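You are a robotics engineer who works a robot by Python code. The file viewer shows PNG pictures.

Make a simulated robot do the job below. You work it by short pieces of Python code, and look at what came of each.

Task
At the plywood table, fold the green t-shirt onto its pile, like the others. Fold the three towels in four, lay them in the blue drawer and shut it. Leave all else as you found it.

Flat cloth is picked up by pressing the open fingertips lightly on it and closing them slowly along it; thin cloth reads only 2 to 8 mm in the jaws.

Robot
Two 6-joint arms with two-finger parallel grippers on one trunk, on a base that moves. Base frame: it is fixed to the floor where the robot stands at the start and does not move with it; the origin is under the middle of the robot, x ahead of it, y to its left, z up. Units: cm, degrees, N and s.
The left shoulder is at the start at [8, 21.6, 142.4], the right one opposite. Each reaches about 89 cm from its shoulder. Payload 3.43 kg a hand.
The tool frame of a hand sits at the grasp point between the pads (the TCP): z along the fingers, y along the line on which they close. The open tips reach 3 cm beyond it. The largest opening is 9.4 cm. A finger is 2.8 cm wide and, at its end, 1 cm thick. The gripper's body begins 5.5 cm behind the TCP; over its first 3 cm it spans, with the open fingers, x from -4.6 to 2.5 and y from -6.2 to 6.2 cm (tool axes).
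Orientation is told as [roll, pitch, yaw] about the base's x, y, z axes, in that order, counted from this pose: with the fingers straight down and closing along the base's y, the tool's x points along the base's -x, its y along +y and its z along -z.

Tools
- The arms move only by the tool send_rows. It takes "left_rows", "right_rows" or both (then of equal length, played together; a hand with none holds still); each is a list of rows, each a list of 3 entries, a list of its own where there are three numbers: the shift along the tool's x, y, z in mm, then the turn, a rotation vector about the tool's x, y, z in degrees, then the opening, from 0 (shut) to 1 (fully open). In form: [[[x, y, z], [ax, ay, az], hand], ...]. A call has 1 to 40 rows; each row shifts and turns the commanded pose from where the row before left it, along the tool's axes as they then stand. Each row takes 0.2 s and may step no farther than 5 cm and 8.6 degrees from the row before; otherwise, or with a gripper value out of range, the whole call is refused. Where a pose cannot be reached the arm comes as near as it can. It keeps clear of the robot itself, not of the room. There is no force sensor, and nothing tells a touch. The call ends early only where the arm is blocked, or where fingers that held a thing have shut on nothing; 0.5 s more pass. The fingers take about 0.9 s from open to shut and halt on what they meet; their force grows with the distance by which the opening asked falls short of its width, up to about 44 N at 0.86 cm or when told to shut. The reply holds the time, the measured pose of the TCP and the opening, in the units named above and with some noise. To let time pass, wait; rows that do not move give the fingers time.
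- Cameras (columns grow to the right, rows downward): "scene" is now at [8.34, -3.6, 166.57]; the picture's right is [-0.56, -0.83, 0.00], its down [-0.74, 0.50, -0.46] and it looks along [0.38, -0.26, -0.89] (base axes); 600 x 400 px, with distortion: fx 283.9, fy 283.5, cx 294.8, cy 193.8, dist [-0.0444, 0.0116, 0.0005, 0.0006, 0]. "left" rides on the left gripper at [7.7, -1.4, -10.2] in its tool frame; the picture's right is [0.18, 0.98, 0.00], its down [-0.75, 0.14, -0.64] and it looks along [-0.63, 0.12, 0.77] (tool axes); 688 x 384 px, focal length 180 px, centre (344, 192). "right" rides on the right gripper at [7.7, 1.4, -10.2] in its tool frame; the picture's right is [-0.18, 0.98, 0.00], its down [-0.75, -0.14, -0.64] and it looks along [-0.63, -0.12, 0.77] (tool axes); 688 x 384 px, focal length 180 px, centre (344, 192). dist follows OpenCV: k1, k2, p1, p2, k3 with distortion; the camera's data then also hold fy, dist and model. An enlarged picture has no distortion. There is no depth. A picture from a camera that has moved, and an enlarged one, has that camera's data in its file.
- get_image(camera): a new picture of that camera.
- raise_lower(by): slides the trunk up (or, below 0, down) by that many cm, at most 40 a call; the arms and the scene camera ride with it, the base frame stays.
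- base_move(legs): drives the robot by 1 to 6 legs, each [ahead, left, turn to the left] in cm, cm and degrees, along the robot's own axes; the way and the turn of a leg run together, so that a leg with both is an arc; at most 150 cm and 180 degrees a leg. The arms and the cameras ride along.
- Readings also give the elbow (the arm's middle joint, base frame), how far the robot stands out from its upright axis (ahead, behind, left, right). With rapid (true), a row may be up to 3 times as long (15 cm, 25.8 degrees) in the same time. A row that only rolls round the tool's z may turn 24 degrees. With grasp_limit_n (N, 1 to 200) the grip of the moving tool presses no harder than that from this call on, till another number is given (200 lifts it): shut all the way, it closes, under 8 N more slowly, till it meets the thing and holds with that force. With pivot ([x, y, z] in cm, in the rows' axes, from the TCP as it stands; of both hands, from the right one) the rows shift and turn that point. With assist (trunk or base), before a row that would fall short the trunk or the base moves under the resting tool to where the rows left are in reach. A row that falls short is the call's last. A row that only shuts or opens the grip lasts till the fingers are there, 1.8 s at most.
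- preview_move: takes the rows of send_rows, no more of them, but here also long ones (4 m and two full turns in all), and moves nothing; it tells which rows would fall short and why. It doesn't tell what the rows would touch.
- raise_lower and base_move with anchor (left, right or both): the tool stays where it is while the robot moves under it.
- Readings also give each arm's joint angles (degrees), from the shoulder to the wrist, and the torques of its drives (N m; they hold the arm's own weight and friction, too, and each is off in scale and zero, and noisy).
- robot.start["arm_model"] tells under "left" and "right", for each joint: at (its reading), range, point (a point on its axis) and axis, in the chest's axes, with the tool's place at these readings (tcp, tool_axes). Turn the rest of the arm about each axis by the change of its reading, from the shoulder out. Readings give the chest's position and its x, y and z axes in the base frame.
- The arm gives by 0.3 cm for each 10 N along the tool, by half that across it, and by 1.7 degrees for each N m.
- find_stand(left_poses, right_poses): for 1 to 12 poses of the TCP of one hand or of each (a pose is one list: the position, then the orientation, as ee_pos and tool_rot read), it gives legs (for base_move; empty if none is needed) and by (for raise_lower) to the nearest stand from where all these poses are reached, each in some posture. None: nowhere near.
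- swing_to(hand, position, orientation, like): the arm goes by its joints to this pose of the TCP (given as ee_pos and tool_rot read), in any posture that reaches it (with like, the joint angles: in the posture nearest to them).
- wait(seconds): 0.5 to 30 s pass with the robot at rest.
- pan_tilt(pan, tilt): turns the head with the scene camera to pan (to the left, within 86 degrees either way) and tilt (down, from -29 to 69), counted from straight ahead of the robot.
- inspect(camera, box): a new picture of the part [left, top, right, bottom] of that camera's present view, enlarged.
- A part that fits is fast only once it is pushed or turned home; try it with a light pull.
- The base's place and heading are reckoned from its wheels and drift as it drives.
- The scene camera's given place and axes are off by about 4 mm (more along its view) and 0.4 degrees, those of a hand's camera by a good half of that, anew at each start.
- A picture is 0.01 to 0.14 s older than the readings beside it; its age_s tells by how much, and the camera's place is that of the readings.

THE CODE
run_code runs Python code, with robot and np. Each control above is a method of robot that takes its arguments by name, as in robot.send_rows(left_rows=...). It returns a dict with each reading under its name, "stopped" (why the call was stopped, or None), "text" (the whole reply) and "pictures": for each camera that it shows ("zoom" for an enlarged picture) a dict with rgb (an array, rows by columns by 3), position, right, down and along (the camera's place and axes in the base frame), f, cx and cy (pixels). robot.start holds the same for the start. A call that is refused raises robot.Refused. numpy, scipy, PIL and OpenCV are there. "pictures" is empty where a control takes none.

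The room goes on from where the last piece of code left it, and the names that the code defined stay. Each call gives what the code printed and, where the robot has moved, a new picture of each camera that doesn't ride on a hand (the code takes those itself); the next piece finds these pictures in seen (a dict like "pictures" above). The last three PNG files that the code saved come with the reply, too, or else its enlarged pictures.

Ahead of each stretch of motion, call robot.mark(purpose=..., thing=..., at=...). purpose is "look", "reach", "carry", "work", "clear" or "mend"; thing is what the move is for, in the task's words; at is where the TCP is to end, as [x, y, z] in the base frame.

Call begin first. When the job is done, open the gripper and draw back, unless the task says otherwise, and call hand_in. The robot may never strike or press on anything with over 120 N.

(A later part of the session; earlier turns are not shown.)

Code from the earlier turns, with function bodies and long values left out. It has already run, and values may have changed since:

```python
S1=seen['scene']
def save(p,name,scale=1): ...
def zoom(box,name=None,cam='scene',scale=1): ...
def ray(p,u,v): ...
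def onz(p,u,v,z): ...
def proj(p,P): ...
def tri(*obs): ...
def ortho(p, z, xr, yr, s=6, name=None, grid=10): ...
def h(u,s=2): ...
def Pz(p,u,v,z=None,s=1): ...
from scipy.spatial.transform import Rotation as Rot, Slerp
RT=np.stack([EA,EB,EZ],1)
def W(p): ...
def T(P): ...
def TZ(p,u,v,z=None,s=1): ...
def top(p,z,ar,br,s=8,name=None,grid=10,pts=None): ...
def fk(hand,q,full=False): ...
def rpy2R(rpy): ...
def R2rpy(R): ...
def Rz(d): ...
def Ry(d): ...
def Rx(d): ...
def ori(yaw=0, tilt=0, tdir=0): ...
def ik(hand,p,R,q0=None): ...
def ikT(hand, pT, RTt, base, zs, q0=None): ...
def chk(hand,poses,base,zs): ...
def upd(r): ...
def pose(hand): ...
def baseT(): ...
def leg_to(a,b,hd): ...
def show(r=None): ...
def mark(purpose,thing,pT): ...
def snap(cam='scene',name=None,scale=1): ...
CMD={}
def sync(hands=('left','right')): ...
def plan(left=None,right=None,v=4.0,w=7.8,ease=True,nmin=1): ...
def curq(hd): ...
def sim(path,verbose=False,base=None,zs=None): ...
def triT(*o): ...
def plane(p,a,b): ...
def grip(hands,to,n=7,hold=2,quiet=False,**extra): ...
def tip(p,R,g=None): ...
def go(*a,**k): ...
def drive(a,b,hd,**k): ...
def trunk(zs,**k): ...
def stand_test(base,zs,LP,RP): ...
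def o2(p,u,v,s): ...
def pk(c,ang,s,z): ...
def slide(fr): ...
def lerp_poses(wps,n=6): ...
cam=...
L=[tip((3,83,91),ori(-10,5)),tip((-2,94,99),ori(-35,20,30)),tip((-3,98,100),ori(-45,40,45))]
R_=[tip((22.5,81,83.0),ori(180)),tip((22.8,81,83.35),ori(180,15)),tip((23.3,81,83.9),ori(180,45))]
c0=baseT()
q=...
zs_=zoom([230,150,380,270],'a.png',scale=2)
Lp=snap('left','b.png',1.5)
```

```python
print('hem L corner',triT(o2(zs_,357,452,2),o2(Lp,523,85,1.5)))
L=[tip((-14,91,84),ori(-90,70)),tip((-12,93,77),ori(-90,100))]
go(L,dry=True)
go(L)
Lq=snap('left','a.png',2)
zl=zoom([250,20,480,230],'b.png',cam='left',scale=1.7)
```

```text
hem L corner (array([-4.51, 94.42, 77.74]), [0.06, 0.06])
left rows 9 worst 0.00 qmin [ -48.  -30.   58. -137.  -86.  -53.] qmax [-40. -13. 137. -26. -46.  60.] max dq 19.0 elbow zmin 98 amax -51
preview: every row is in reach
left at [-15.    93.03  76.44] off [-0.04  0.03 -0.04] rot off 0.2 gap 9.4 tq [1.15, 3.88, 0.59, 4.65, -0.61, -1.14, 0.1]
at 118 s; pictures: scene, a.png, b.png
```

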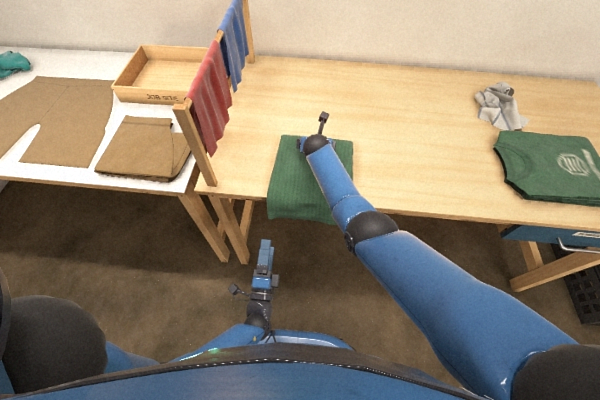

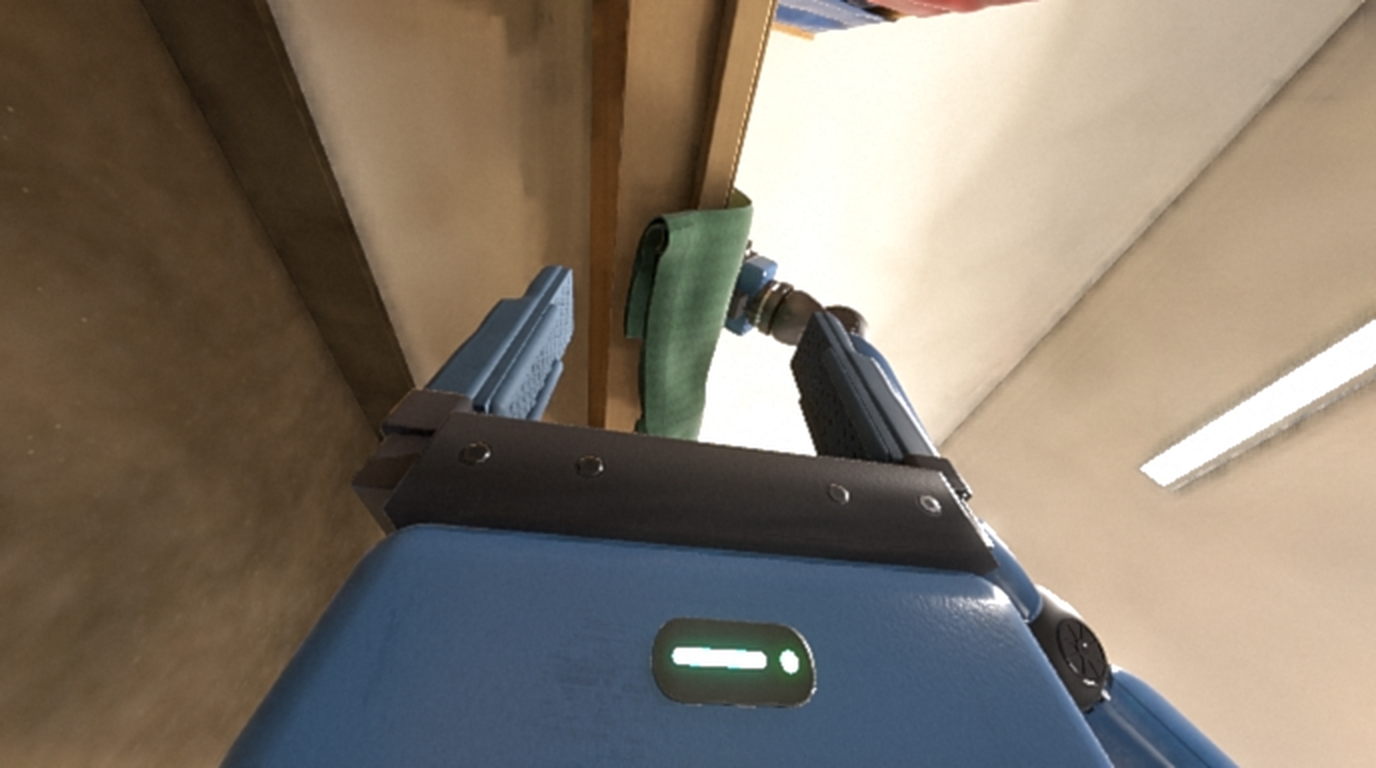

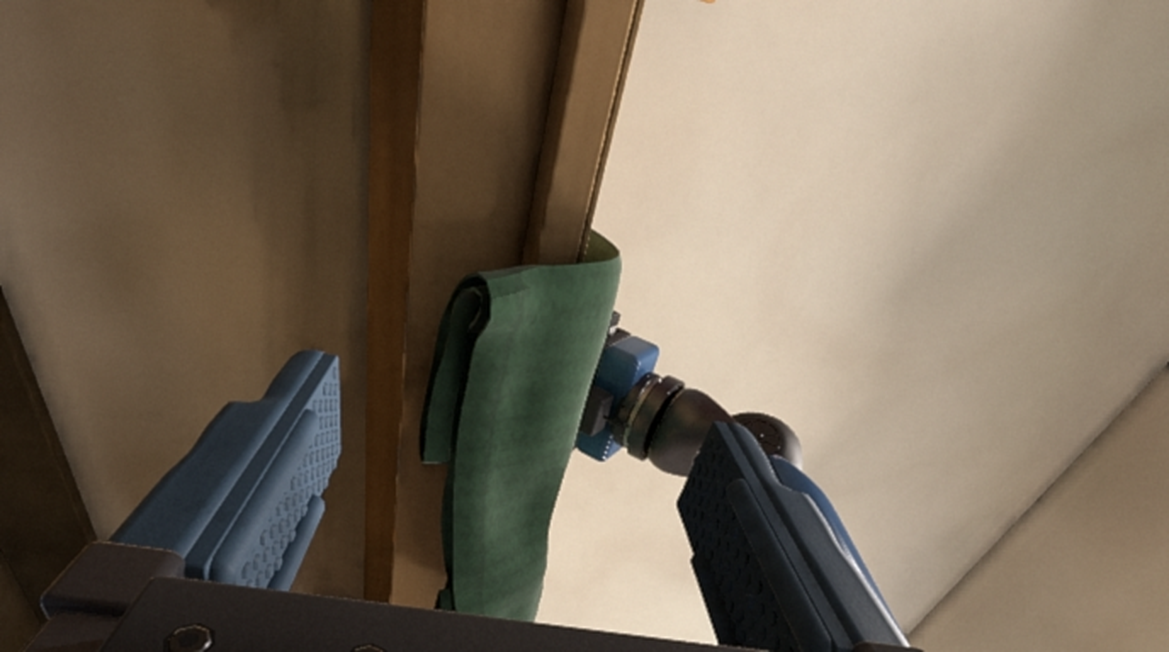

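```python
def planeT(p,a,b,s):
    o,d1=ray(p,h(a[0],s),h(a[1],s));_,d2=ray(p,h(b[0],s),h(b[1],s));n=np.cross(d1,d2);n/=np.linalg.norm(n)
    return n@RT, n@RT@T(o)
def line_at(pl1,pl2,b):
    return np.linalg.solve([pl1[0],pl2[0],[0,1,0]],[pl1[1],pl2[1],b]).round(2)
s_top=planeT(zs_,(0,281),(345,312),2); s_bot=planeT(zs_,(40,314),(345,340),2)
l_top=planeT(zl,(643,0),(592,228),1.7); l_bot=planeT(zl,(585,0),(538,262),1.7); l_b2=planeT(zl,(566,0),(523,262),1.7)
for b in (96,104): print(line_at(s_top,l_top,b),line_at(s_bot,l_bot,b),line_at(s_bot,l_b2,b))
print(TZ(zs_,345,312,82,2),TZ(zs_,1100,384,82,2),TZ(Lp,600,90,82,1.5),TZ(Lp,520,330,82,1.5))
print('hem corner',triT(o2(zs_,357,452,2),o2(zl,484,277,1.7),o2(Lp,523,85,1.5)))
print('flap corner',triT(o2(zl,421,462,1.7),o2(Lp,510,170,1.5)))
print('right hem corner',triT(o2(Lp,492,301,1.5),(snap(),336.5,224)))
```

```text
[ 0.91 96.   81.74] [ 0.58 96.   79.59] [ 0.91 96.   79.01]
[  1.02 104.    81.6 ] [  0.63 104.    79.47] [  0.95 104.    78.9 ]
[ 0.8 95.4 82. ] [ 0.4 59.4 82. ] [ 1.5 95.5 82. ] [ 0.5 61.2 82. ]
hem corner (array([-3.8 , 94.56, 76.7 ]), [0.21, 0.16, 0.24])
flap corner (array([-2.05, 85.69, 75.19]), [0.14, 0.14])
right hem corner (array([-7.62, 73.01, 83.18]), [0.63, 0.63])
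at 118 s; pictures: none, as the robot has not moved
```

```python
def low(a,b,z,phi,gap,yaw,gcmd=None):
    f=np.radians(phi); c=np.array([a-gap/2*np.sin(f),b,z+gap/2*np.cos(f)])
    return tip(c,ori(yaw,90+phi),gap if gcmd is None else gcmd)
bL=90.9
L=[low(-4,bL,74.2,15,9.4,-90),low(3.5,bL,76.2,15,9.4,-90),low(0.8,bL,77.7,12,9.4,-90),low(-0.1,bL,79.4,8,9.4,-90),low(-0.1,bL,81.2,0,7,-90)]
go(L,dry=True,v=[2.5,2.5,1.5,1.2,1.2])
go(L,v=[2.5,2.5,1.5,1.2,1.2])
zl=zoom([230,40,450,230],'b.png',cam='left',scale=1.7)
zs_=zoom([240,180,340,250],'a.png',scale=1.5)
```

```text
left rows 12 worst 0.00 qmin [ -40.  -13.   41. -153.  -66.   35.] qmax [ -25.    6.   83. -121.  -32.   70.] max dq 10.0 elbow zmin 98 amax -40
preview: every row is in reach
left at [-3.1  90.88 84.67] off [-0.   -0.02 -0.03] rot off 0.2 gap 7.0 tq [0.82, 7.03, 0.53, 6.82, -0.66, -0.81, 0.15]
at 121 s; pictures: scene, b.png, a.png
```

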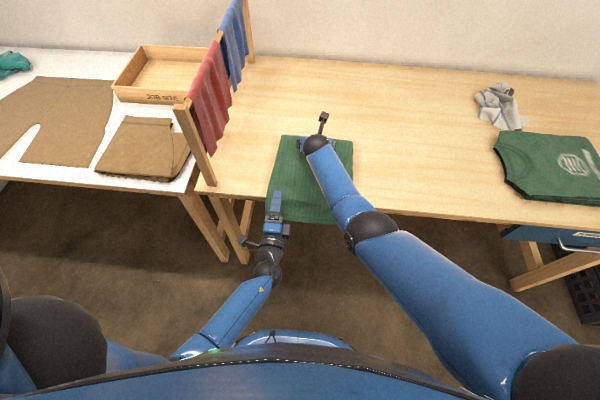

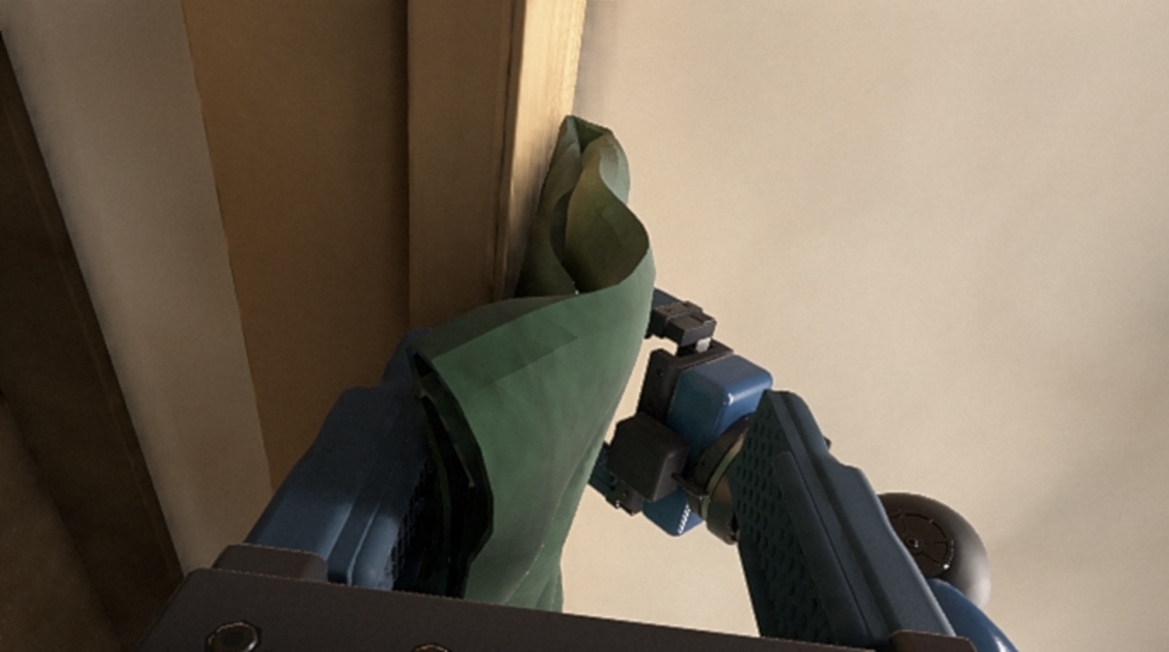

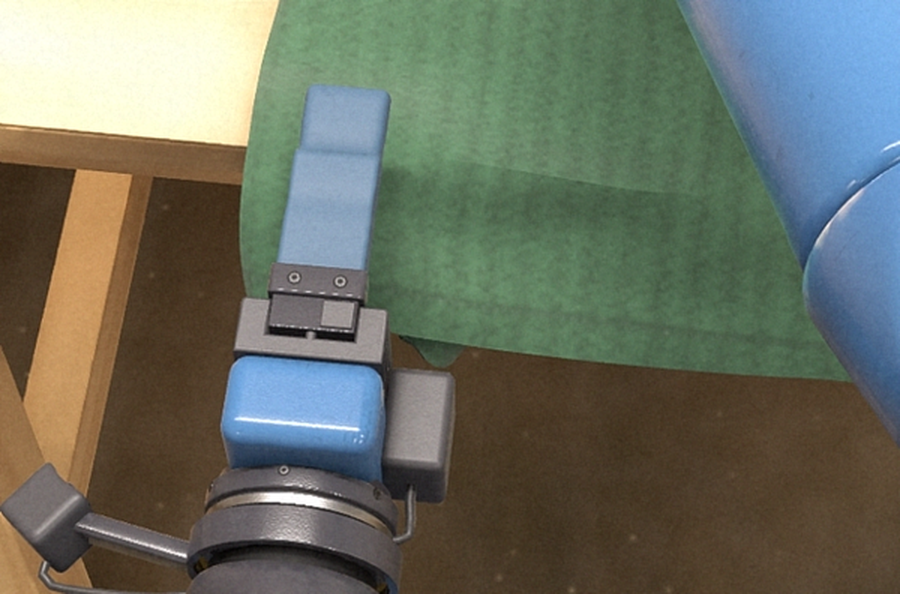

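```python
go([low(0.1,bL,81.5,0,0.9,-90,0)],v=0.6,ease=False,nmin=6)
grip(('left',),0,n=1,hold=0)
zl=zoom([230,40,450,230],'b.png',cam='left',scale=1.7)
zs_=zoom([240,170,360,255],'a.png',scale=1.5)
```

```text
left at [-2.93 90.89 82.03] off [-0.03 -0.01  0.08] rot off 0.5 gap 0.97 tq [0.39, 6.34, 0.63, 5.2, -0.33, -0.4, 0.11]
{'left': (0.97, array([-0.04, -0.01,  0.1 ]))} t 122.9
at 123 s; pictures: scene, b.png, a.png
```

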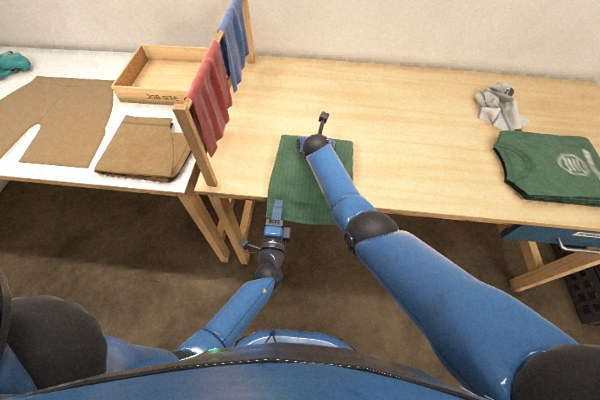

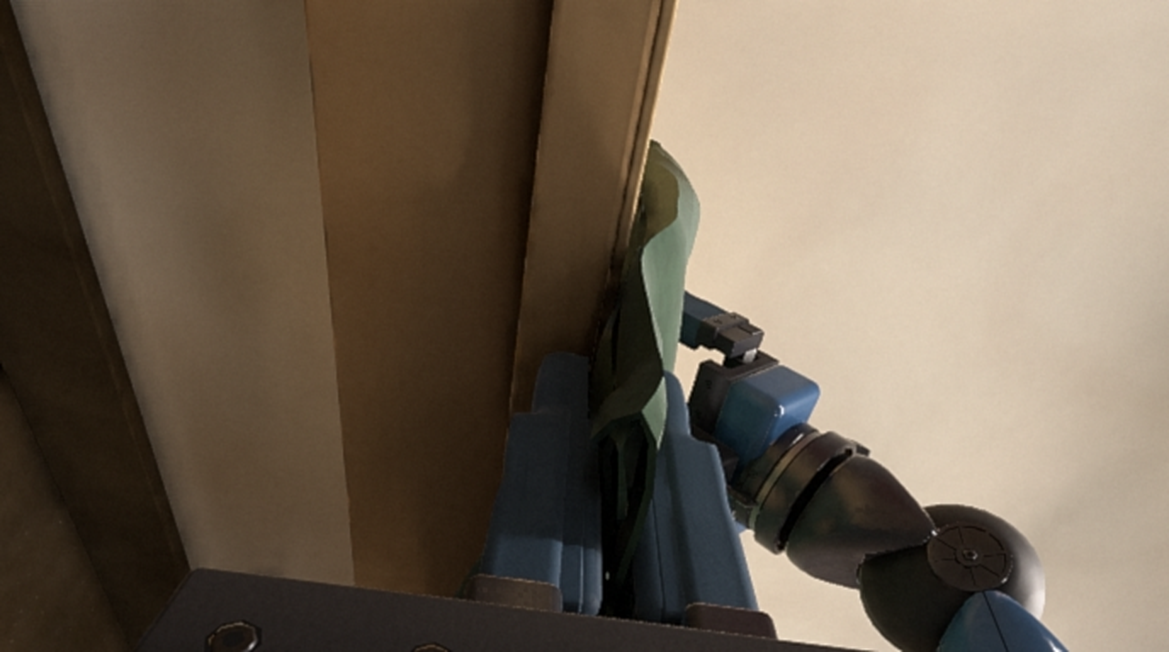

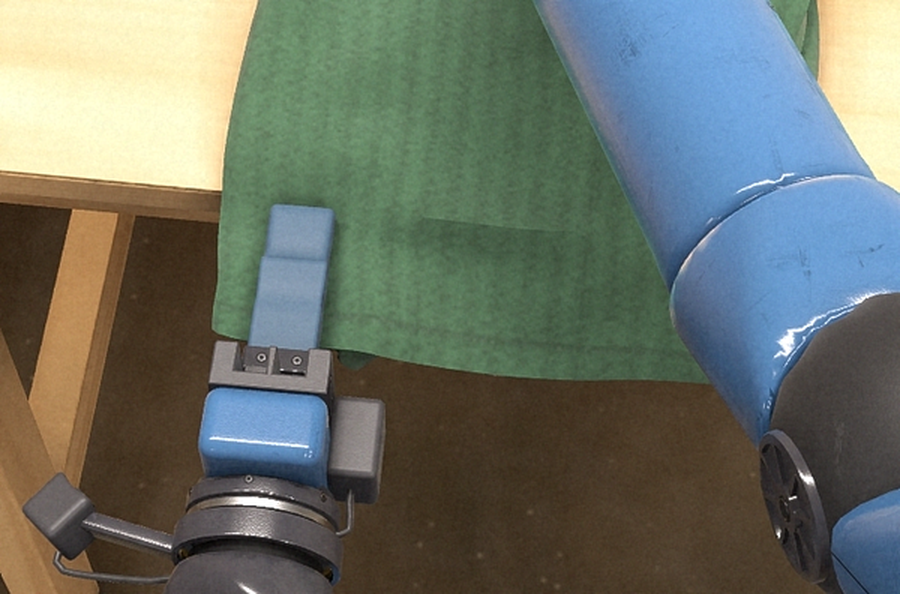

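```python
mark('reach','green t-shirt: right shoulder corner',(-3,71.3,82))
R_=[tip((20,79.5,89),ori(172,45)),tip((5,73,95),ori(120,45)),tip((-11,71,90),ori(90,62)),tip((-13,71.3,80),ori(90,92)),low(-11,71.3,73,15,9.4,90)]
go(None,R_,dry=True)
go(None,R_)
zr=zoom([210,20,470,230],'b.png',cam='right',scale=1.7)
zs_=zoom([255,170,375,255],'a.png',scale=1.7)
```

```text
right rows 20 worst 0.00 qmin [ -49.  -29.   37. -135.  -78. -147.] qmax [-20.  42. 128. -15. -39.  61.] max dq 23.0 elbow zmin 98 amax -21
preview: every row is in reach
right at [-15.03  71.26  76.8 ] off [ 0.08 -0.04  0.04] rot off 0.3 gap 9.4 tq [0.67, 3.45, 0.25, 5.84, -0.51, -1.48, -0.05]
at 127 s; pictures: scene, b.png, a.png
```

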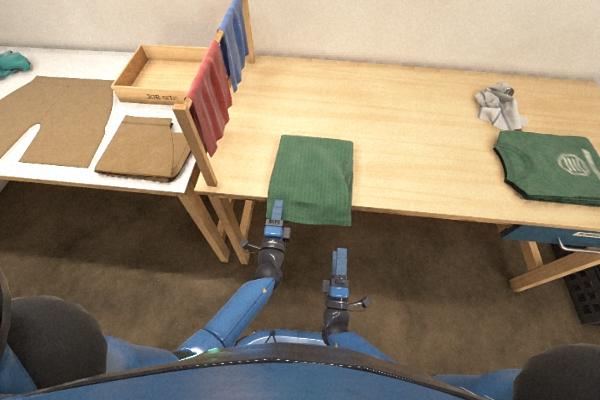

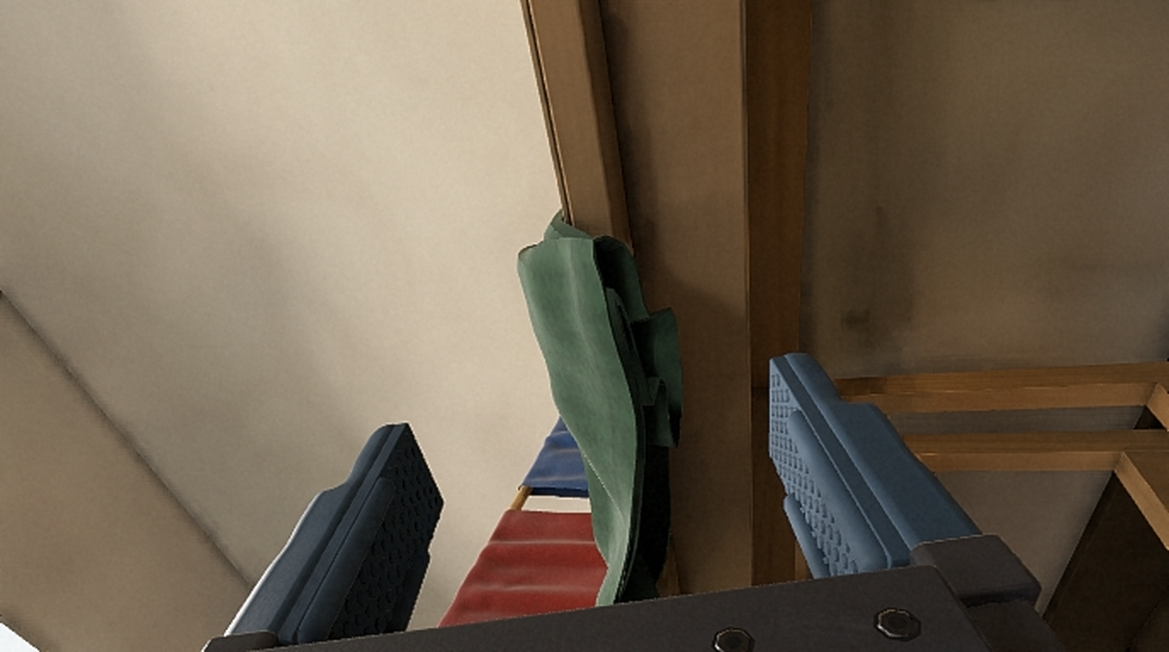

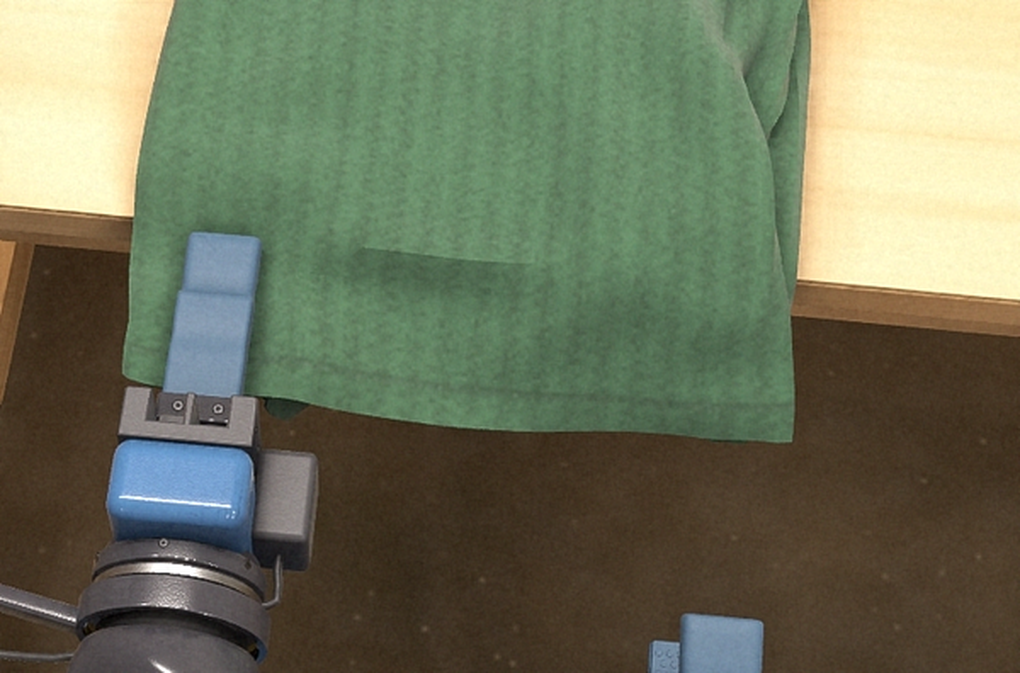

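```python
print('hem R corner',triT(o2(zs_,793,442,1.7),o2(zr,592,238,1.7)))
print('edge at table',TZ(zs_,797,280,82,1.7))
Sx=snap(); top(Sx,83,(-15,35),(60,105),s=16,grid=5,name='c.png')
bR=71.0
R_=[low(-4,bR,74.6,15,9.4,90),low(3.0,bR,76.3,15,9.4,90),low(0.6,bR,77.7,12,9.4,90),low(-0.3,bR,79.4,8,9.4,90),low(-0.2,bR,81.2,0,7,90)]
go(None,R_,v=[3,2.5,1.5,1.2,1.2])
zr=zoom([230,40,450,230],'b.png',cam='right',scale=1.5)
```

```text
hem R corner (array([-5.04, 68.03, 79.01]), [0.2, 0.2])
edge at table [ 0.5 68.6 82. ]
right at [-3.15 71.04 84.69] off [ 0.05  0.04 -0.01] rot off 0.1 gap 7.0 tq [0.4, 6.14, 0.23, 9.47, -0.53, -1.1, -0.01]
at 130 s; pictures: scene, c.png, b.png
```

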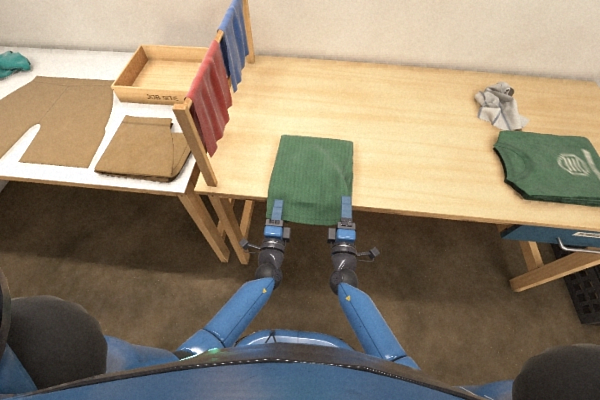

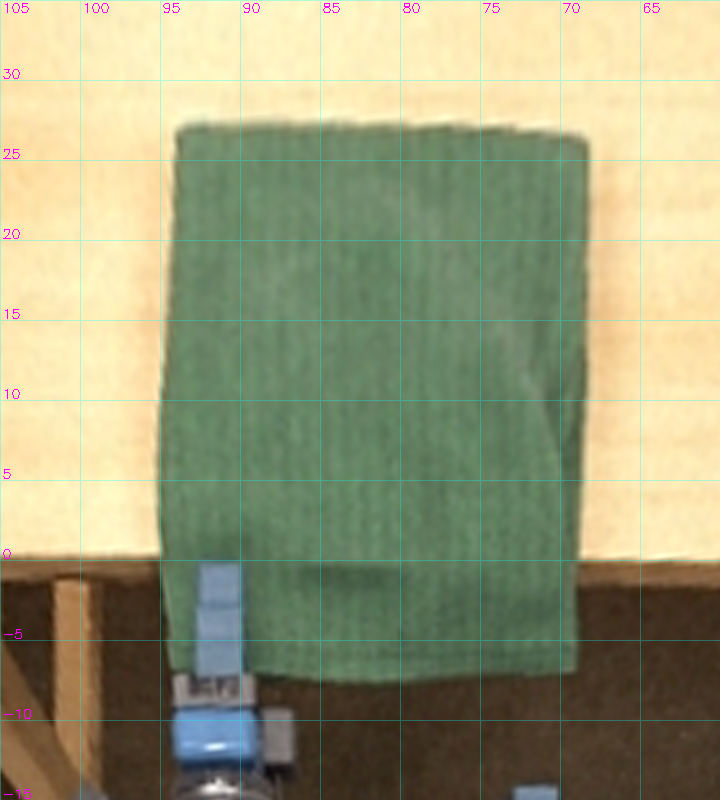

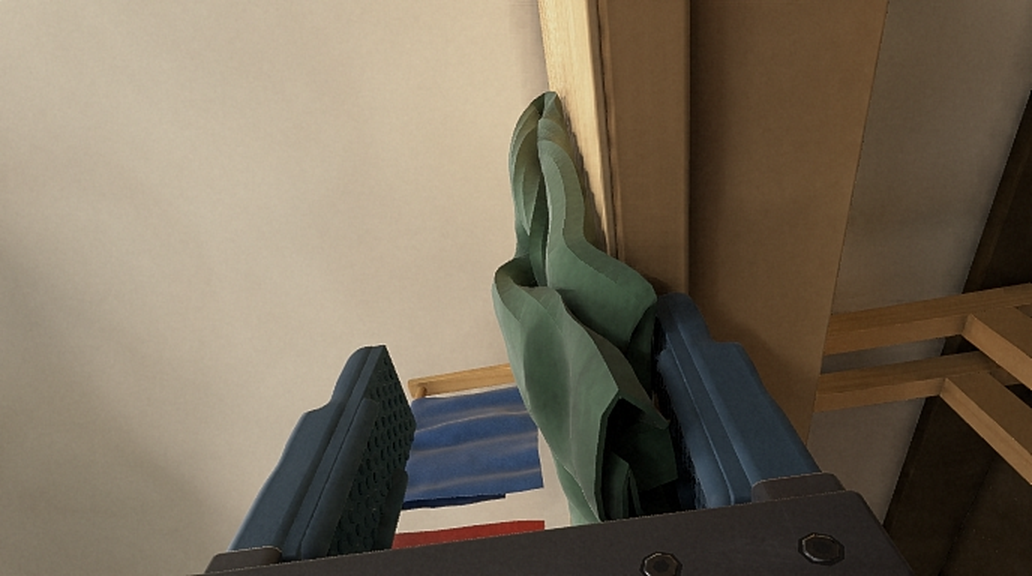

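```python
go(None,[low(0.1,bR,81.5,0,0.9,90,0)],v=0.6,ease=False,nmin=6)
grip(('right',),0,n=1,hold=0)
def armpts(hd,p,R,pts):
    t=np.linspace(0,1,7)[:,None]
    P=[pts[1]+(pts[2]-pts[1])*t[2:],pts[2]+(pts[4]-pts[2])*t,pts[4]+(p-8*R[:,2]-pts[4])*t[::2],[p-7*R[:,2]+4*R[:,1],p-7*R[:,2]-4*R[:,1],p-10.2*R[:,2]+7.7*R[:,0],p]]
    r=np.r_[[5.5]*5,np.linspace(5.5,4.2,7),[4.6,4,4,3.5],[3,3,2.2,1.5]]
    return np.vstack(P),r
def evalstand(base,zs,LP,RP):
    worst=0;cl=1e9;q={'left':None,'right':None};Q=[]
    for l,r_ in zip(LP,RP):
        X={}
        for hd,w in (('left',l),('right',r_)):
            q[hd],e,pts=ikT(hd,w[0],w[1],base,zs,q[hd]);worst=max(worst,e);X[hd]=armpts(hd,w[0],w[1],pts)
        d=np.linalg.norm(X['left'][0][:,None]-X['right'][0][None],axis=-1)-X['left'][1][:,None]-X['right'][1][None]
        cl=min(cl,d.min());Q.append(np.r_[q['left'],q['right']].round(0))
    return round(worst,1),round(cl,1),Q
def lay(b,z,t): return tip((12.4,b,z),ori(0,t,90)),tip((32.3,b,z),ori(180,t,90))
for t0 in (30,40):
  LW=[lay(-15,113,t0),lay(-3,102,t0*0.6),lay(10,88.5,3)]
  for zs in (138,144):
    for hd in (30,50):
      out=[]
      for b0 in (-36,-30,-24):
        out.append(evalstand((-26,b0,hd),zs,[x[0] for x in LW],[x[1] for x in LW])[:2])
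      print(t0,zs,hd,out)
```

```text
right at [-2.88 70.98 82.11] off [ 0.02 -0.02  0.16] rot off 0.5 gap 0.95 tq [-0.11, 4.91, 0.22, 7.08, -0.26, -0.23, -0.1]
{'right': (0.95, array([ 0.02, -0.01,  0.17]))} t 132.5
30 138 30 [(np.float64(11.7), np.float64(5.2)), (np.float64(12.8), np.float64(4.1)), (np.float64(13.6), np.float64(2.8))]
30 138 50 [(np.float64(8.7), np.float64(4.8)), (np.float64(9.6), np.float64(1.7)), (np.float64(10.2), np.float64(-1.9))]
30 144 30 [(np.float64(9.0), np.float64(4.5)), (np.float64(10.1), np.float64(3.0)), (np.float64(10.9), np.float64(0.9))]
30 144 50 [(np.float64(6.0), np.float64(3.5)), (np.float64(6.9), np.float64(1.4)), (np.float64(7.4), np.float64(-1.3))]
40 138 30 [(np.float64(10.0), np.float64(5.0)), (np.float64(11.5), np.float64(3.8)), (np.float64(12.7), np.float64(1.5))]
40 138 50 [(np.float64(7.0), np.float64(2.7)), (np.float64(8.2), np.float64(-0.5)), (np.float64(9.1), np.float64(-3.9))]
40 144 30 [(np.float64(8.6), np.float64(3.8)), (np.float64(9.3), np.float64(2.5)), (np.float64(10.5), np.float64(1.0))]
40 144 50 [(np.float64(4.6), np.float64(2.8)), (np.float64(5.9), np.float64(-0.0)), (np.float64(6.7), np.float64(-3.0))]
at 133 s; pictures: scene
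```

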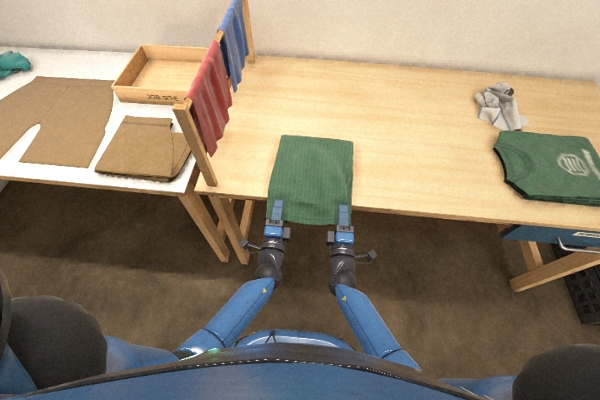

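```python
def lay2(b,z,tl,tr,twl=0,twr=0,a0=22.35):
    return tip((a0-9.95,b,z),Rx(tl)@ori(0,twl)),tip((a0+9.95,b,z),Rx(tr)@ori(180,twr))
print(Rx(30)@ori(0)[:,2], ori(0,30,90)[:,2])
import itertools
res=[]
for (tl,tr,tw) in ((-40,45,10),(-35,40,15),(40,45,15),(30,35,22)):
  for zs in (146,150):
    for base in ((-26,-10,15),(-26,-18,30),(-30,-15,15),(-26,-30,45)):
        LW=[lay2(-15,113,tl,tr,tw,tw),lay2(-3,102,tl*0.7,tr*0.7,tw*0.5,tw*0.5),lay2(10,88.5,-20,10)]
        e,cl,Q=evalstand(base,zs,[x[0] for x in LW],[x[1] for x in LW])
        res.append((e,cl,tl,tr,tw,zs,base,Q))
for x in sorted(res,key=lambda x:(x[0],-x[1]))[:10]: print(x[:7],[ (q[4],q[10],q[8]) for q in np.array(x[7]).astype(int).tolist()])
```

```text
[ 0.         0.5       -0.8660254] [ 1.11022302e-16  5.00000000e-01 -8.66025404e-01]
(np.float64(0.0), np.float64(13.4), -35, 40, 15, 146, (-26, -30, 45)) [(-114, -103, 129), (-112, -92, 102), (-92, -63, 21)]
(np.float64(0.0), np.float64(12.6), -40, 45, 10, 150, (-26, -18, 30)) [(-104, -103, 117), (-106, -90, 97), (-93, -63, 26)]
(np.float64(0.0), np.float64(12.5), -40, 45, 10, 146, (-26, -18, 30)) [(-109, -108, 121), (-112, -96, 102), (-100, -75, 45)]
(np.float64(0.0), np.float64(10.8), -40, 45, 10, 146, (-26, -10, 15)) [(-105, -110, 112), (-108, -97, 96), (-100, -74, 40)]
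(np.float64(0.0), np.float64(10.7), -35, 40, 15, 146, (-26, -18, 30)) [(-108, -107, 125), (-110, -96, 103), (-100, -75, 45)]
(np.float64(0.0), np.float64(10.4), -35, 40, 15, 150, (-26, -18, 30)) [(-102, -101, 122), (-104, -90, 98), (-93, -63, 26)]
(np.float64(0.0), np.float64(9.2), -35, 40, 15, 146, (-26, -10, 15)) [(-105, -108, 117), (-107, -97, 98), (-100, -74, 40)]
(np.float64(0.0), np.float64(2.1), 30, 35, 22, 146, (-26, -30, 45)) [(-114, -100, 132), (-105, -93, 103), (-92, -63, 21)]
(np.float64(0.1), np.float64(10.6), -40, 45, 10, 150, (-26, -10, 15)) [(-98, -105, 108), (-102, -91, 91), (-93, -57, 12)]
(np.float64(0.1), np.float64(8.8), -35, 40, 15, 150, (-26, -10, 15)) [(-98, -103, 114), (-100, -91, 93), (-93, -57, 12)]
at 133 s; pictures: none, as the robot has not moved
```

```python
BP=(-26,-18,28); ZSP=149
LW=[lay2(-15,117.5,-15,32,22,22),lay2(-15,112,-14,30,18,18),lay2(-3,101,-12,22,10,10),lay2(10,88.5,-15,12)]
e,cl,Q=evalstand(BP,ZSP,[x[0] for x in LW],[x[1] for x in LW]); print(e,cl); print(np.array(Q))
mark('carry','green t-shirt onto its pile',(22.3,10,91))
L=[tip((0.5,90.8,86),ori(-90,85)),tip((5,90.7,94),ori(-90,62)),tip((8,90.7,102),ori(-90,40))]
R_=[tip((0.5,71.1,86),ori(90,85)),tip((5,71.2,94),ori(90,62)),tip((8,71.2,102),ori(90,40))]
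go(L,R_,dry=True,v=2.8,w=6)
go(L,R_,v=2.8,w=6)
trunk(ZSP)
Lp=snap('left','a.png',1.5);Rp=snap('right','b.png',1.5)
zoom([230,150,390,270],'c.png',scale=1.5)
```

```text
0.7 4.8
[[ -51.   15.  127.    5. -115.   29.   16.   10.  130.   25. -108. -147.]
 [ -51.   13.  121.    6. -111.   28.   16.    7.  124.   24. -103. -152.]
 [ -33.    6.  110.   11. -104.    9.   -2.   13.   98.   13.  -91. -145.]
 [ -13.   12.   79.   15.  -95.  -14.  -15.   42.   30.   10.  -64. -141.]]
left rows 11 worst 0.00 qmin [ -27.  -12.   75. -128.  -94.  -78.] qmax [-17.  20. 115. -11. -26.  43.] max dq 27.0 elbow zmin 98 amax -32
right rows 11 worst 0.00 qmin [ -26.  -13.   76. -128.  -94.  -78.] qmax [-16.  19. 116. -11. -26.  43.] max dq 27.0 elbow zmin 98 amax -32
arm-arm axis distance min 19.5
preview: every row is in reach
left at [  6.12  90.73 104.26] off [ 0.04  0.03 -0.04] rot off 0.2 gap 0.93 tq [0.69, 15.35, 0.63, 6.49, -0.29, 0.79, 0.17]
right at [  6.14  71.15 104.28] off [ 0.07 -0.05 -0.02] rot off 0.1 gap 0.95 tq [0.35, 14.39, 0.3, 9.06, -0.16, 1.15, -0.02]
zs 149.02
at 139 s; pictures: scene, a.png, b.png, c.png
```

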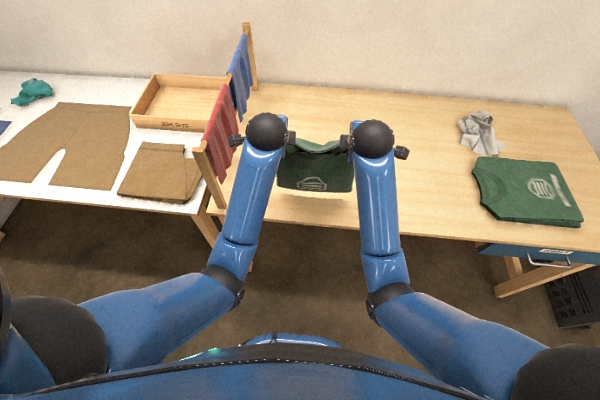

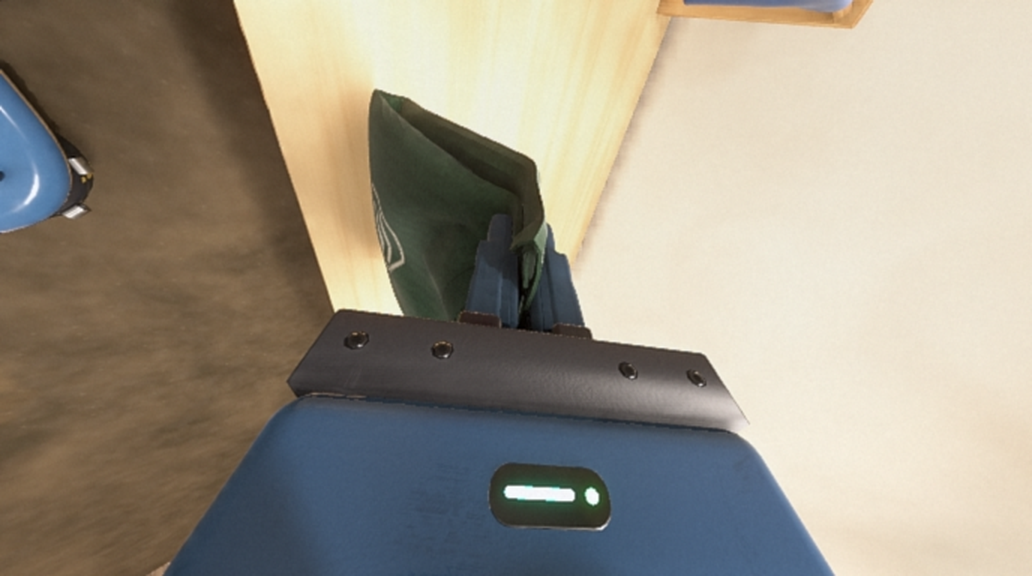

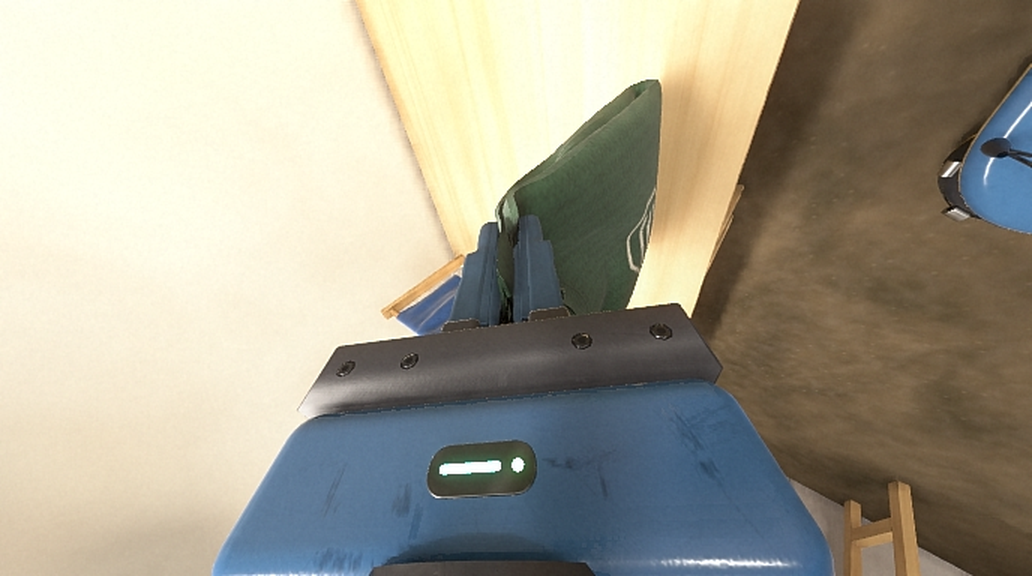

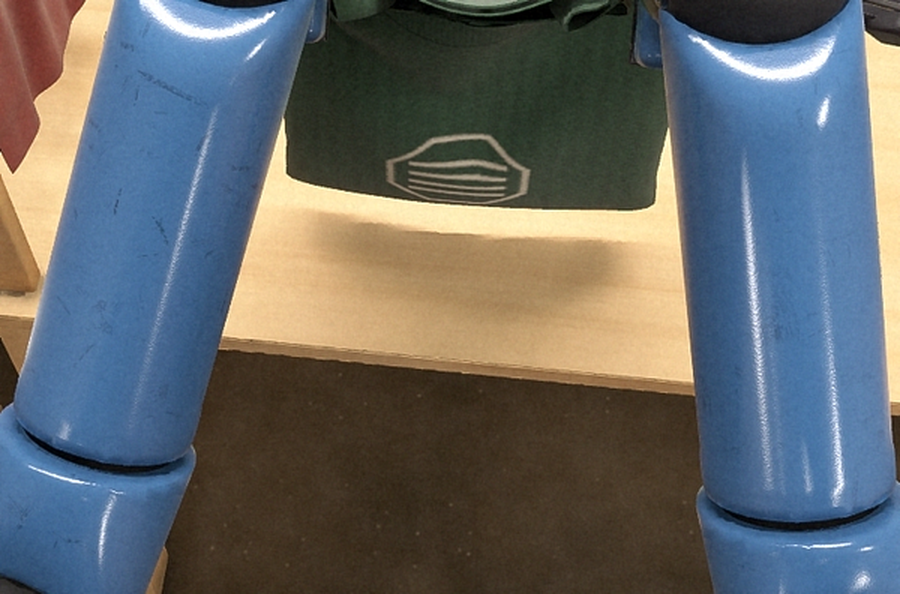

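```python
def rel(pose_,frm,to):
    # the same pose relative to the base, moved from stand frm to stand to
    p,R=pose_[:2]; Rr=Rz(to[2]-frm[2])
    return (Rr@(np.array(p)-[frm[0],frm[1],0])+[to[0],to[1],0],Rr@R,None)
def pairpath(l0,r0,l1,r1,n=5):
    tp=lambda w:np.array(w[0])+3*w[1][:,2]
    c0=(tp(l0)+tp(r0))/2;c1=(tp(l1)+tp(r1))/2;d0=tp(l0)-tp(r0);d1=tp(l1)-tp(r1)
    a0=np.degrees(np.arctan2(d0[1],d0[0]));a1=np.degrees(np.arctan2(d1[1],d1[0]));da=(a1-a0+180)%360-180
    L=[];R=[]
    for t in np.linspace(0,1,n+1)[1:]:
        c=c0+(c1-c0)*t; Rr=Rz(da*t); d=Rr@(d0*(1-t)+t*(Rz(-da)@d1))
        for out,w0,w1,sg in ((L,l0,l1,1),(R,r0,r1,-1)):
            Rt=Rr@Slerp([0,1],Rot.from_matrix([w0[1],Rz(-da)@w1[1]]))(t).as_matrix()
            out.append(tip(c+sg*d/2,Rt))
    return L,R
HV=lay2(-15.5,117,-15,32,26,22)
c=baseT()
L,R_=pairpath(CMD['left'],CMD['right'],rel(HV[0],BP,c),rel(HV[1],BP,c))
go(L,R_,dry=True,v=3,w=6)
print(evalstand(c,ZSP,L,R_)[:2])
```

```text
left 5 [ -2.6  83.7 119.6] err 0.5 [ -28.   21.  117.  -12. -115.  -48.]
  left 6 [ -4.5  82.1 119.7] err 1.8 [ -30.   20.  118.  -11. -115.  -41.]
  left 7 [ -6.4  80.4 119.7] err 2.6 [ -32.   18.  120.   -8. -115.  -33.]
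  left 8 [ -8.3  78.7 119.8] err 3.2 [ -35.   17.  121.   -6. -115.  -24.]
  left 9 [-10.2  77.  119.8] err 3.4 [ -37.   16.  122.   -3. -115.  -16.]
  left 10 [-12.1  75.2 119.8] err 3.2 [ -39.   15.  124.   -1. -115.   -7.]
  left 11 [-13.9  73.4 119.8] err 2.7 [ -42.   15.  125.    1. -115.    1.]
  left 12 [-15.8  71.5 119.8] err 2.0 [ -44.   14.  126.    3. -115.   10.]
  left 13 [-17.6  69.6 119.7] err 1.0 [ -48.   14.  127.    3. -115.   18.]
left rows 15 worst 3.44 qmin [ -53.   13.  113.  -14. -115.  -78.] qmax [-17.  21. 129.   3. -94.  30.] max dq 9.0 elbow zmin 115 amax -32
right rows 15 worst 0.00 qmin [ -16.    9.  113.  -11. -107. -148.] qmax [ 17.  19. 130.  26. -94. -78.] max dq 5.0 elbow zmin 114 amax -32
arm-arm axis distance min 15.2
preview: left hand would fall short: row 5, 6, 7, 8, 9 (row 5: joint 5 at its end (1 is at the shoulder); short by 0.8 cm and 2.0 degrees; no clear posture reaches the last pose from here; it does with the base -14.1 cm ahead and -14.1 to the left; with assist the robot looks for a place from which the rows are in reach)
(np.float64(3.5), np.float64(5.2))
at 142 s; pictures: scene
```

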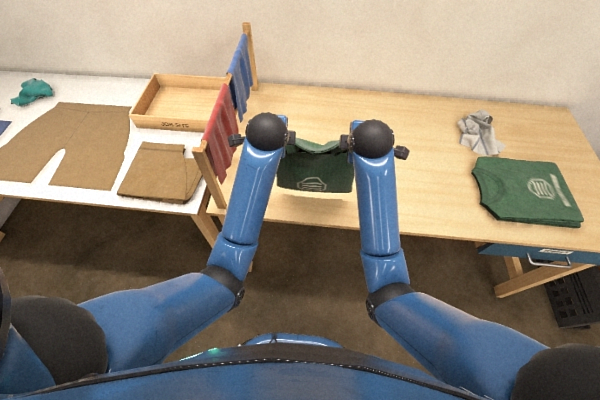

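```python
def bump(WP,deg,az):
    out=[];n=len(WP)
    for i,w in enumerate(WP):
        k=np.sin(np.pi*(i+1)/n); p=np.array(w[0])+3*w[1][:,2]
        out.append(tip(p,Rz(az)@Ry(-deg*k)@Rz(-az)@w[1]))
    return out
for BPt,hv in (((-26,-18,28),(-15,32,26,22)),((-27,-17,20),(-20,32,25,22)),((-28,-14,12),(-25,35,22,20)),((-28,-14,12),(-35,40,18,18))):
    HV=lay2(-15.5,117,*hv)
    L,R_=pairpath(CMD['left'],CMD['right'],rel(HV[0],BPt,c),rel(HV[1],BPt,c))
    L=bump(L,12,-30)
    print(BPt,hv); go(L,R_,dry=True,v=3,w=6)
    LW=[HV,lay2(-15,112,hv[0],hv[1],hv[2]-4,hv[3]-4),lay2(-3,101,-15,24,10,10),lay2(10,88.5,-15,14)]
    e,cl,Q=evalstand(BPt,ZSP,[x[0] for x in LW],[x[1] for x in LW]); print(e,cl,Q[-1])
```

```text
(-26, -18, 28) (-15, 32, 26, 22)
left rows 15 worst 0.02 qmin [ -53.   13.  113.  -12. -115.  -78.] qmax [-17.  20. 130.   1. -94.  30.] max dq 8.0 elbow zmin 115 amax -32
right rows 15 worst 0.00 qmin [ -16.    9.  113.  -11. -107. -148.] qmax [ 17.  19. 130.  26. -94. -78.] max dq 6.0 elbow zmin 114 amax -32
arm-arm axis distance min 15.2
preview: every row is in reach
0.0 5.2 [ -13.   12.   79.   15.  -95.  -14.  -14.   40.   33.   11.  -65. -142.]
(-27, -17, 20) (-20, 32, 25, 22)
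  left 11 [-11.4  77.8 119.6] err 0.4 [ -34.   13.  130.    2. -115.   -2.]
left rows 16 worst 0.37 qmin [ -46.   11.  113.  -12. -115.  -78.] qmax [-17.  20. 132.   6. -94.  34.] max dq 8.0 elbow zmin 114 amax -32
right rows 16 worst 0.00 qmin [ -16.   14.  113.  -11. -105. -148.] qmax [  8.  19. 124.  25. -94. -78.] max dq 5.0 elbow zmin 115 amax -32
arm-arm axis distance min 15.9
preview: left hand would fall short: row 11 (row 11: joint 5 at its end (1 is at the shoulder); short by 2.1 cm and 6.0 degrees; no clear posture reaches the last pose from here; it does with the base -7.1 cm ahead and -7.1 to the left; with assist the robot looks for a place from which the rows are in reach)
1.4 6.1 [  -6.    8.   84.   15.  -96.  -13.  -21.   51.   12.   13.  -53. -145.]
(-28, -14, 12) (-25, 35, 22, 20)
  left 9 [ -6.3  83.3 119.6] err 0.6 [ -27.   16.  126.   -2. -115.  -23.]
  left 10 [ -7.5  82.2 119.7] err 1.0 [ -28.   15.  127.    0. -115.  -16.]
  left 11 [ -8.8  81.2 119.7] err 1.1 [ -29.   14.  128.    3. -115.   -9.]
  left 12 [-10.   80.  119.7] err 1.1 [ -30.   13.  129.    6. -115.   -1.]
  left 13 [-11.2  78.9 119.6] err 1.0 [ -31.   12.  130.    8. -115.    6.]
  left 14 [-12.3  77.6 119.6] err 0.7 [ -32.   12.  130.   10. -115.   13.]
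left rows 18 worst 1.13 qmin [ -40.   10.  113.  -12. -115.  -78.] qmax [-17.  20. 133.  11. -94.  39.] max dq 8.0 elbow zmin 114 amax -32
right rows 18 worst 0.00 qmin [ -16.   18.  113.  -11. -104. -151.] qmax [  5.  19. 116.  30. -94. -78.] max dq 5.0 elbow zmin 116 amax -31
arm-arm axis distance min 16.4
preview: left hand would fall short: row 9, 10, 12 (row 9: joint 5 at its end (1 is at the shoulder); short by 1.7 cm and 6.0 degrees; no clear posture reaches the last pose from here; it does with the base -7.1 cm ahead and -7.1 to the left; it does with the tool turned by [-13.0, 6.0, -5.0] degrees about the base axes; with assist the robot looks for a place from which the rows are in reach)
2.9 7.2 [  -1.    3.   90.   15.  -96.  -10.  -26.   52.   12.   13.  -53. -148.]
(-28, -14, 12) (-35, 40, 18, 18)
  left 7 [ -3.1  85.5 119.6] err 0.6 [ -24.   19.  121.   -5. -115.  -38.]
  left 8 [ -4.3  84.6 119.7] err 1.3 [ -24.   18.  122.   -2. -115.  -31.]
  left 9 [ -5.6  83.7 119.7] err 1.8 [ -24.   17.  123.    2. -115.  -24.]
  left 10 [ -6.7  82.8 119.7] err 2.2 [ -25.   16.  124.    5. -115.  -18.]
  left 11 [ -7.9  81.8 119.7] err 2.3 [ -25.   15.  125.    9. -115.  -11.]
  left 12 [ -9.   80.8 119.7] err 2.2 [ -25.   14.  126.   13. -115.   -4.]
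  left 13 [-10.1  79.8 119.7] err 1.9 [ -26.   13.  127.   16. -115.    3.]
  left 14 [-11.2  78.7 119.6] err 1.5 [ -26.   13.  127.   19. -115.   10.]
  left 15 [-12.3  77.6 119.6] err 0.8 [ -27.   13.  128.   22. -115.   17.]
left rows 19 worst 2.28 qmin [ -33.    8.  113.  -12. -115.  -78.] qmax [-17.  20. 132.  25. -94.  41.] max dq 7.0 elbow zmin 114 amax -32
right rows 19 worst 0.00 qmin [ -16.   18.  113.  -11. -102. -151.] qmax [  7.  19. 116.  37. -93. -78.] max dq 5.0 elbow zmin 116 amax -32
arm-arm axis distance min 17.9
preview: left hand would fall short: row 7, 8, 9, 10, 11, 13 (row 7: joint 5 at its end (1 is at the shoulder); short by 0.8 cm and 3.0 degrees; no clear posture reaches the last pose from here; it does with the base -10.0 cm ahead and 0.0 to the left; it does with the tool turned by [-13.0, 6.0, -4.0] degrees about the base axes; with assist the robot looks for a place from which the rows are in reach)
2.9 9.4 [  -1.    3.   90.   15.  -96.  -10.  -26.   52.   12.   13.  -53. -148.]
at 144 s; pictures: scene
```

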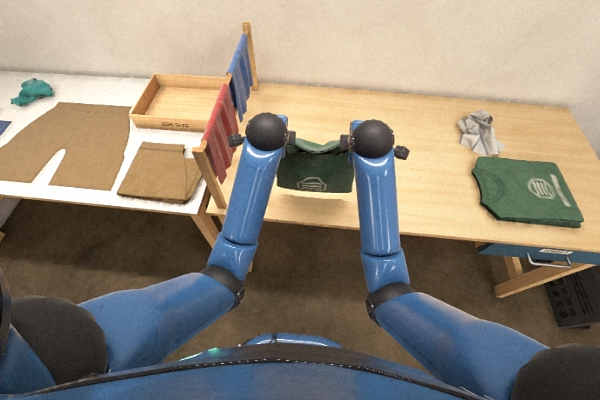

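```python
zz=zoom([450,130,600,320],'a.png',scale=2)
Sx=snap()
print('leg foot',TZ(Sx,496,293,0),TZ(Sx,501,298,0))
b0=baseT()
for z in (5,12,20): print(z,'wheel L',TZ(Lp,90,170,z,1.5)-[b0[0],b0[1],0],TZ(Lp,85,210,z,1.5)-[b0[0],b0[1],0],'wheel R',TZ(Rp,942,170,z,1.5)-[b0[0],b0[1],0],TZ(Rp,950,215,z,1.5)-[b0[0],b0[1],0])
res=[]
for base in ((-28,-10,28),(-29,-12,35),(-30,-14,40),(-32,-19,45),(-28,-9,38),(-27,-7,28)):
  for zs in (146,149):
    for hv in ((-20,35,26,22),(-30,40,24,20)):
        LW=[lay2(-15.5,117,*hv),lay2(-15,112,hv[0],hv[1],hv[2]-4,hv[3]-4),lay2(-3,101,-18,26,12,12),lay2(10,88.5,-15,14)]
        e,cl,Q=evalstand(base,zs,[x[0] for x in LW],[x[1] for x in LW]); res.append((float(e),float(cl),base,zs,hv,Q[0][[0,2,4]],Q[-1][8]))
for x in sorted(res,key=lambda x:(x[0],-x[1]))[:10]: print(x)
```

```text
leg foot [  5.  -35.2   0. ] [  2.3 -37.5   0. ]
5 wheel L [ 20.68247449 -22.99920369   5.        ] [ 15.08247449 -32.99920369   5.        ] wheel R [20.58247449 23.00079631  5.        ] [13.78247449 34.30079631  5.        ]
12 wheel L [ 22.58247449 -20.59920369  12.        ] [ 17.28247449 -30.09920369  12.        ] wheel R [22.48247449 20.70079631 12.        ] [16.08247449 31.40079631 12.        ]
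20 wheel L [ 24.78247449 -17.99920369  20.        ] [ 19.78247449 -26.79920369  20.        ] wheel R [24.58247449 18.00079631 20.        ] [18.68247449 27.90079631 20.        ]
(0.0, 8.0, (-32, -19, 45), 146, (-30, 40, 24, 20), array([ -54.,  108., -103.]), np.float64(51.0))
(0.0, 7.7, (-32, -19, 45), 149, (-30, 40, 24, 20), array([-54., 106., -99.]), np.float64(41.0))
(0.0, 6.6, (-30, -14, 40), 146, (-30, 40, 24, 20), array([ -57.,  113., -104.]), np.float64(61.0))
(0.0, 6.5, (-28, -10, 28), 146, (-30, 40, 24, 20), array([ -55.,  122., -105.]), np.float64(59.0))
(0.0, 6.5, (-29, -12, 35), 146, (-30, 40, 24, 20), array([ -57.,  117., -104.]), np.float64(62.0))
(0.0, 6.0, (-28, -10, 28), 149, (-30, 40, 24, 20), array([ -55.,  120., -100.]), np.float64(52.0))
(0.0, 6.0, (-30, -14, 40), 149, (-30, 40, 24, 20), array([-57., 112., -99.]), np.float64(54.0))
(0.0, 5.9, (-29, -12, 35), 149, (-30, 40, 24, 20), array([-57., 115., -99.]), np.float64(54.0))
(0.0, 5.2, (-32, -19, 45), 146, (-20, 35, 26, 22), array([ -58.,  109., -107.]), np.float64(51.0))
(0.0, 4.8, (-32, -19, 45), 149, (-20, 35, 26, 22), array([ -58.,  107., -102.]), np.float64(41.0))
at 144 s; pictures: a.png
```

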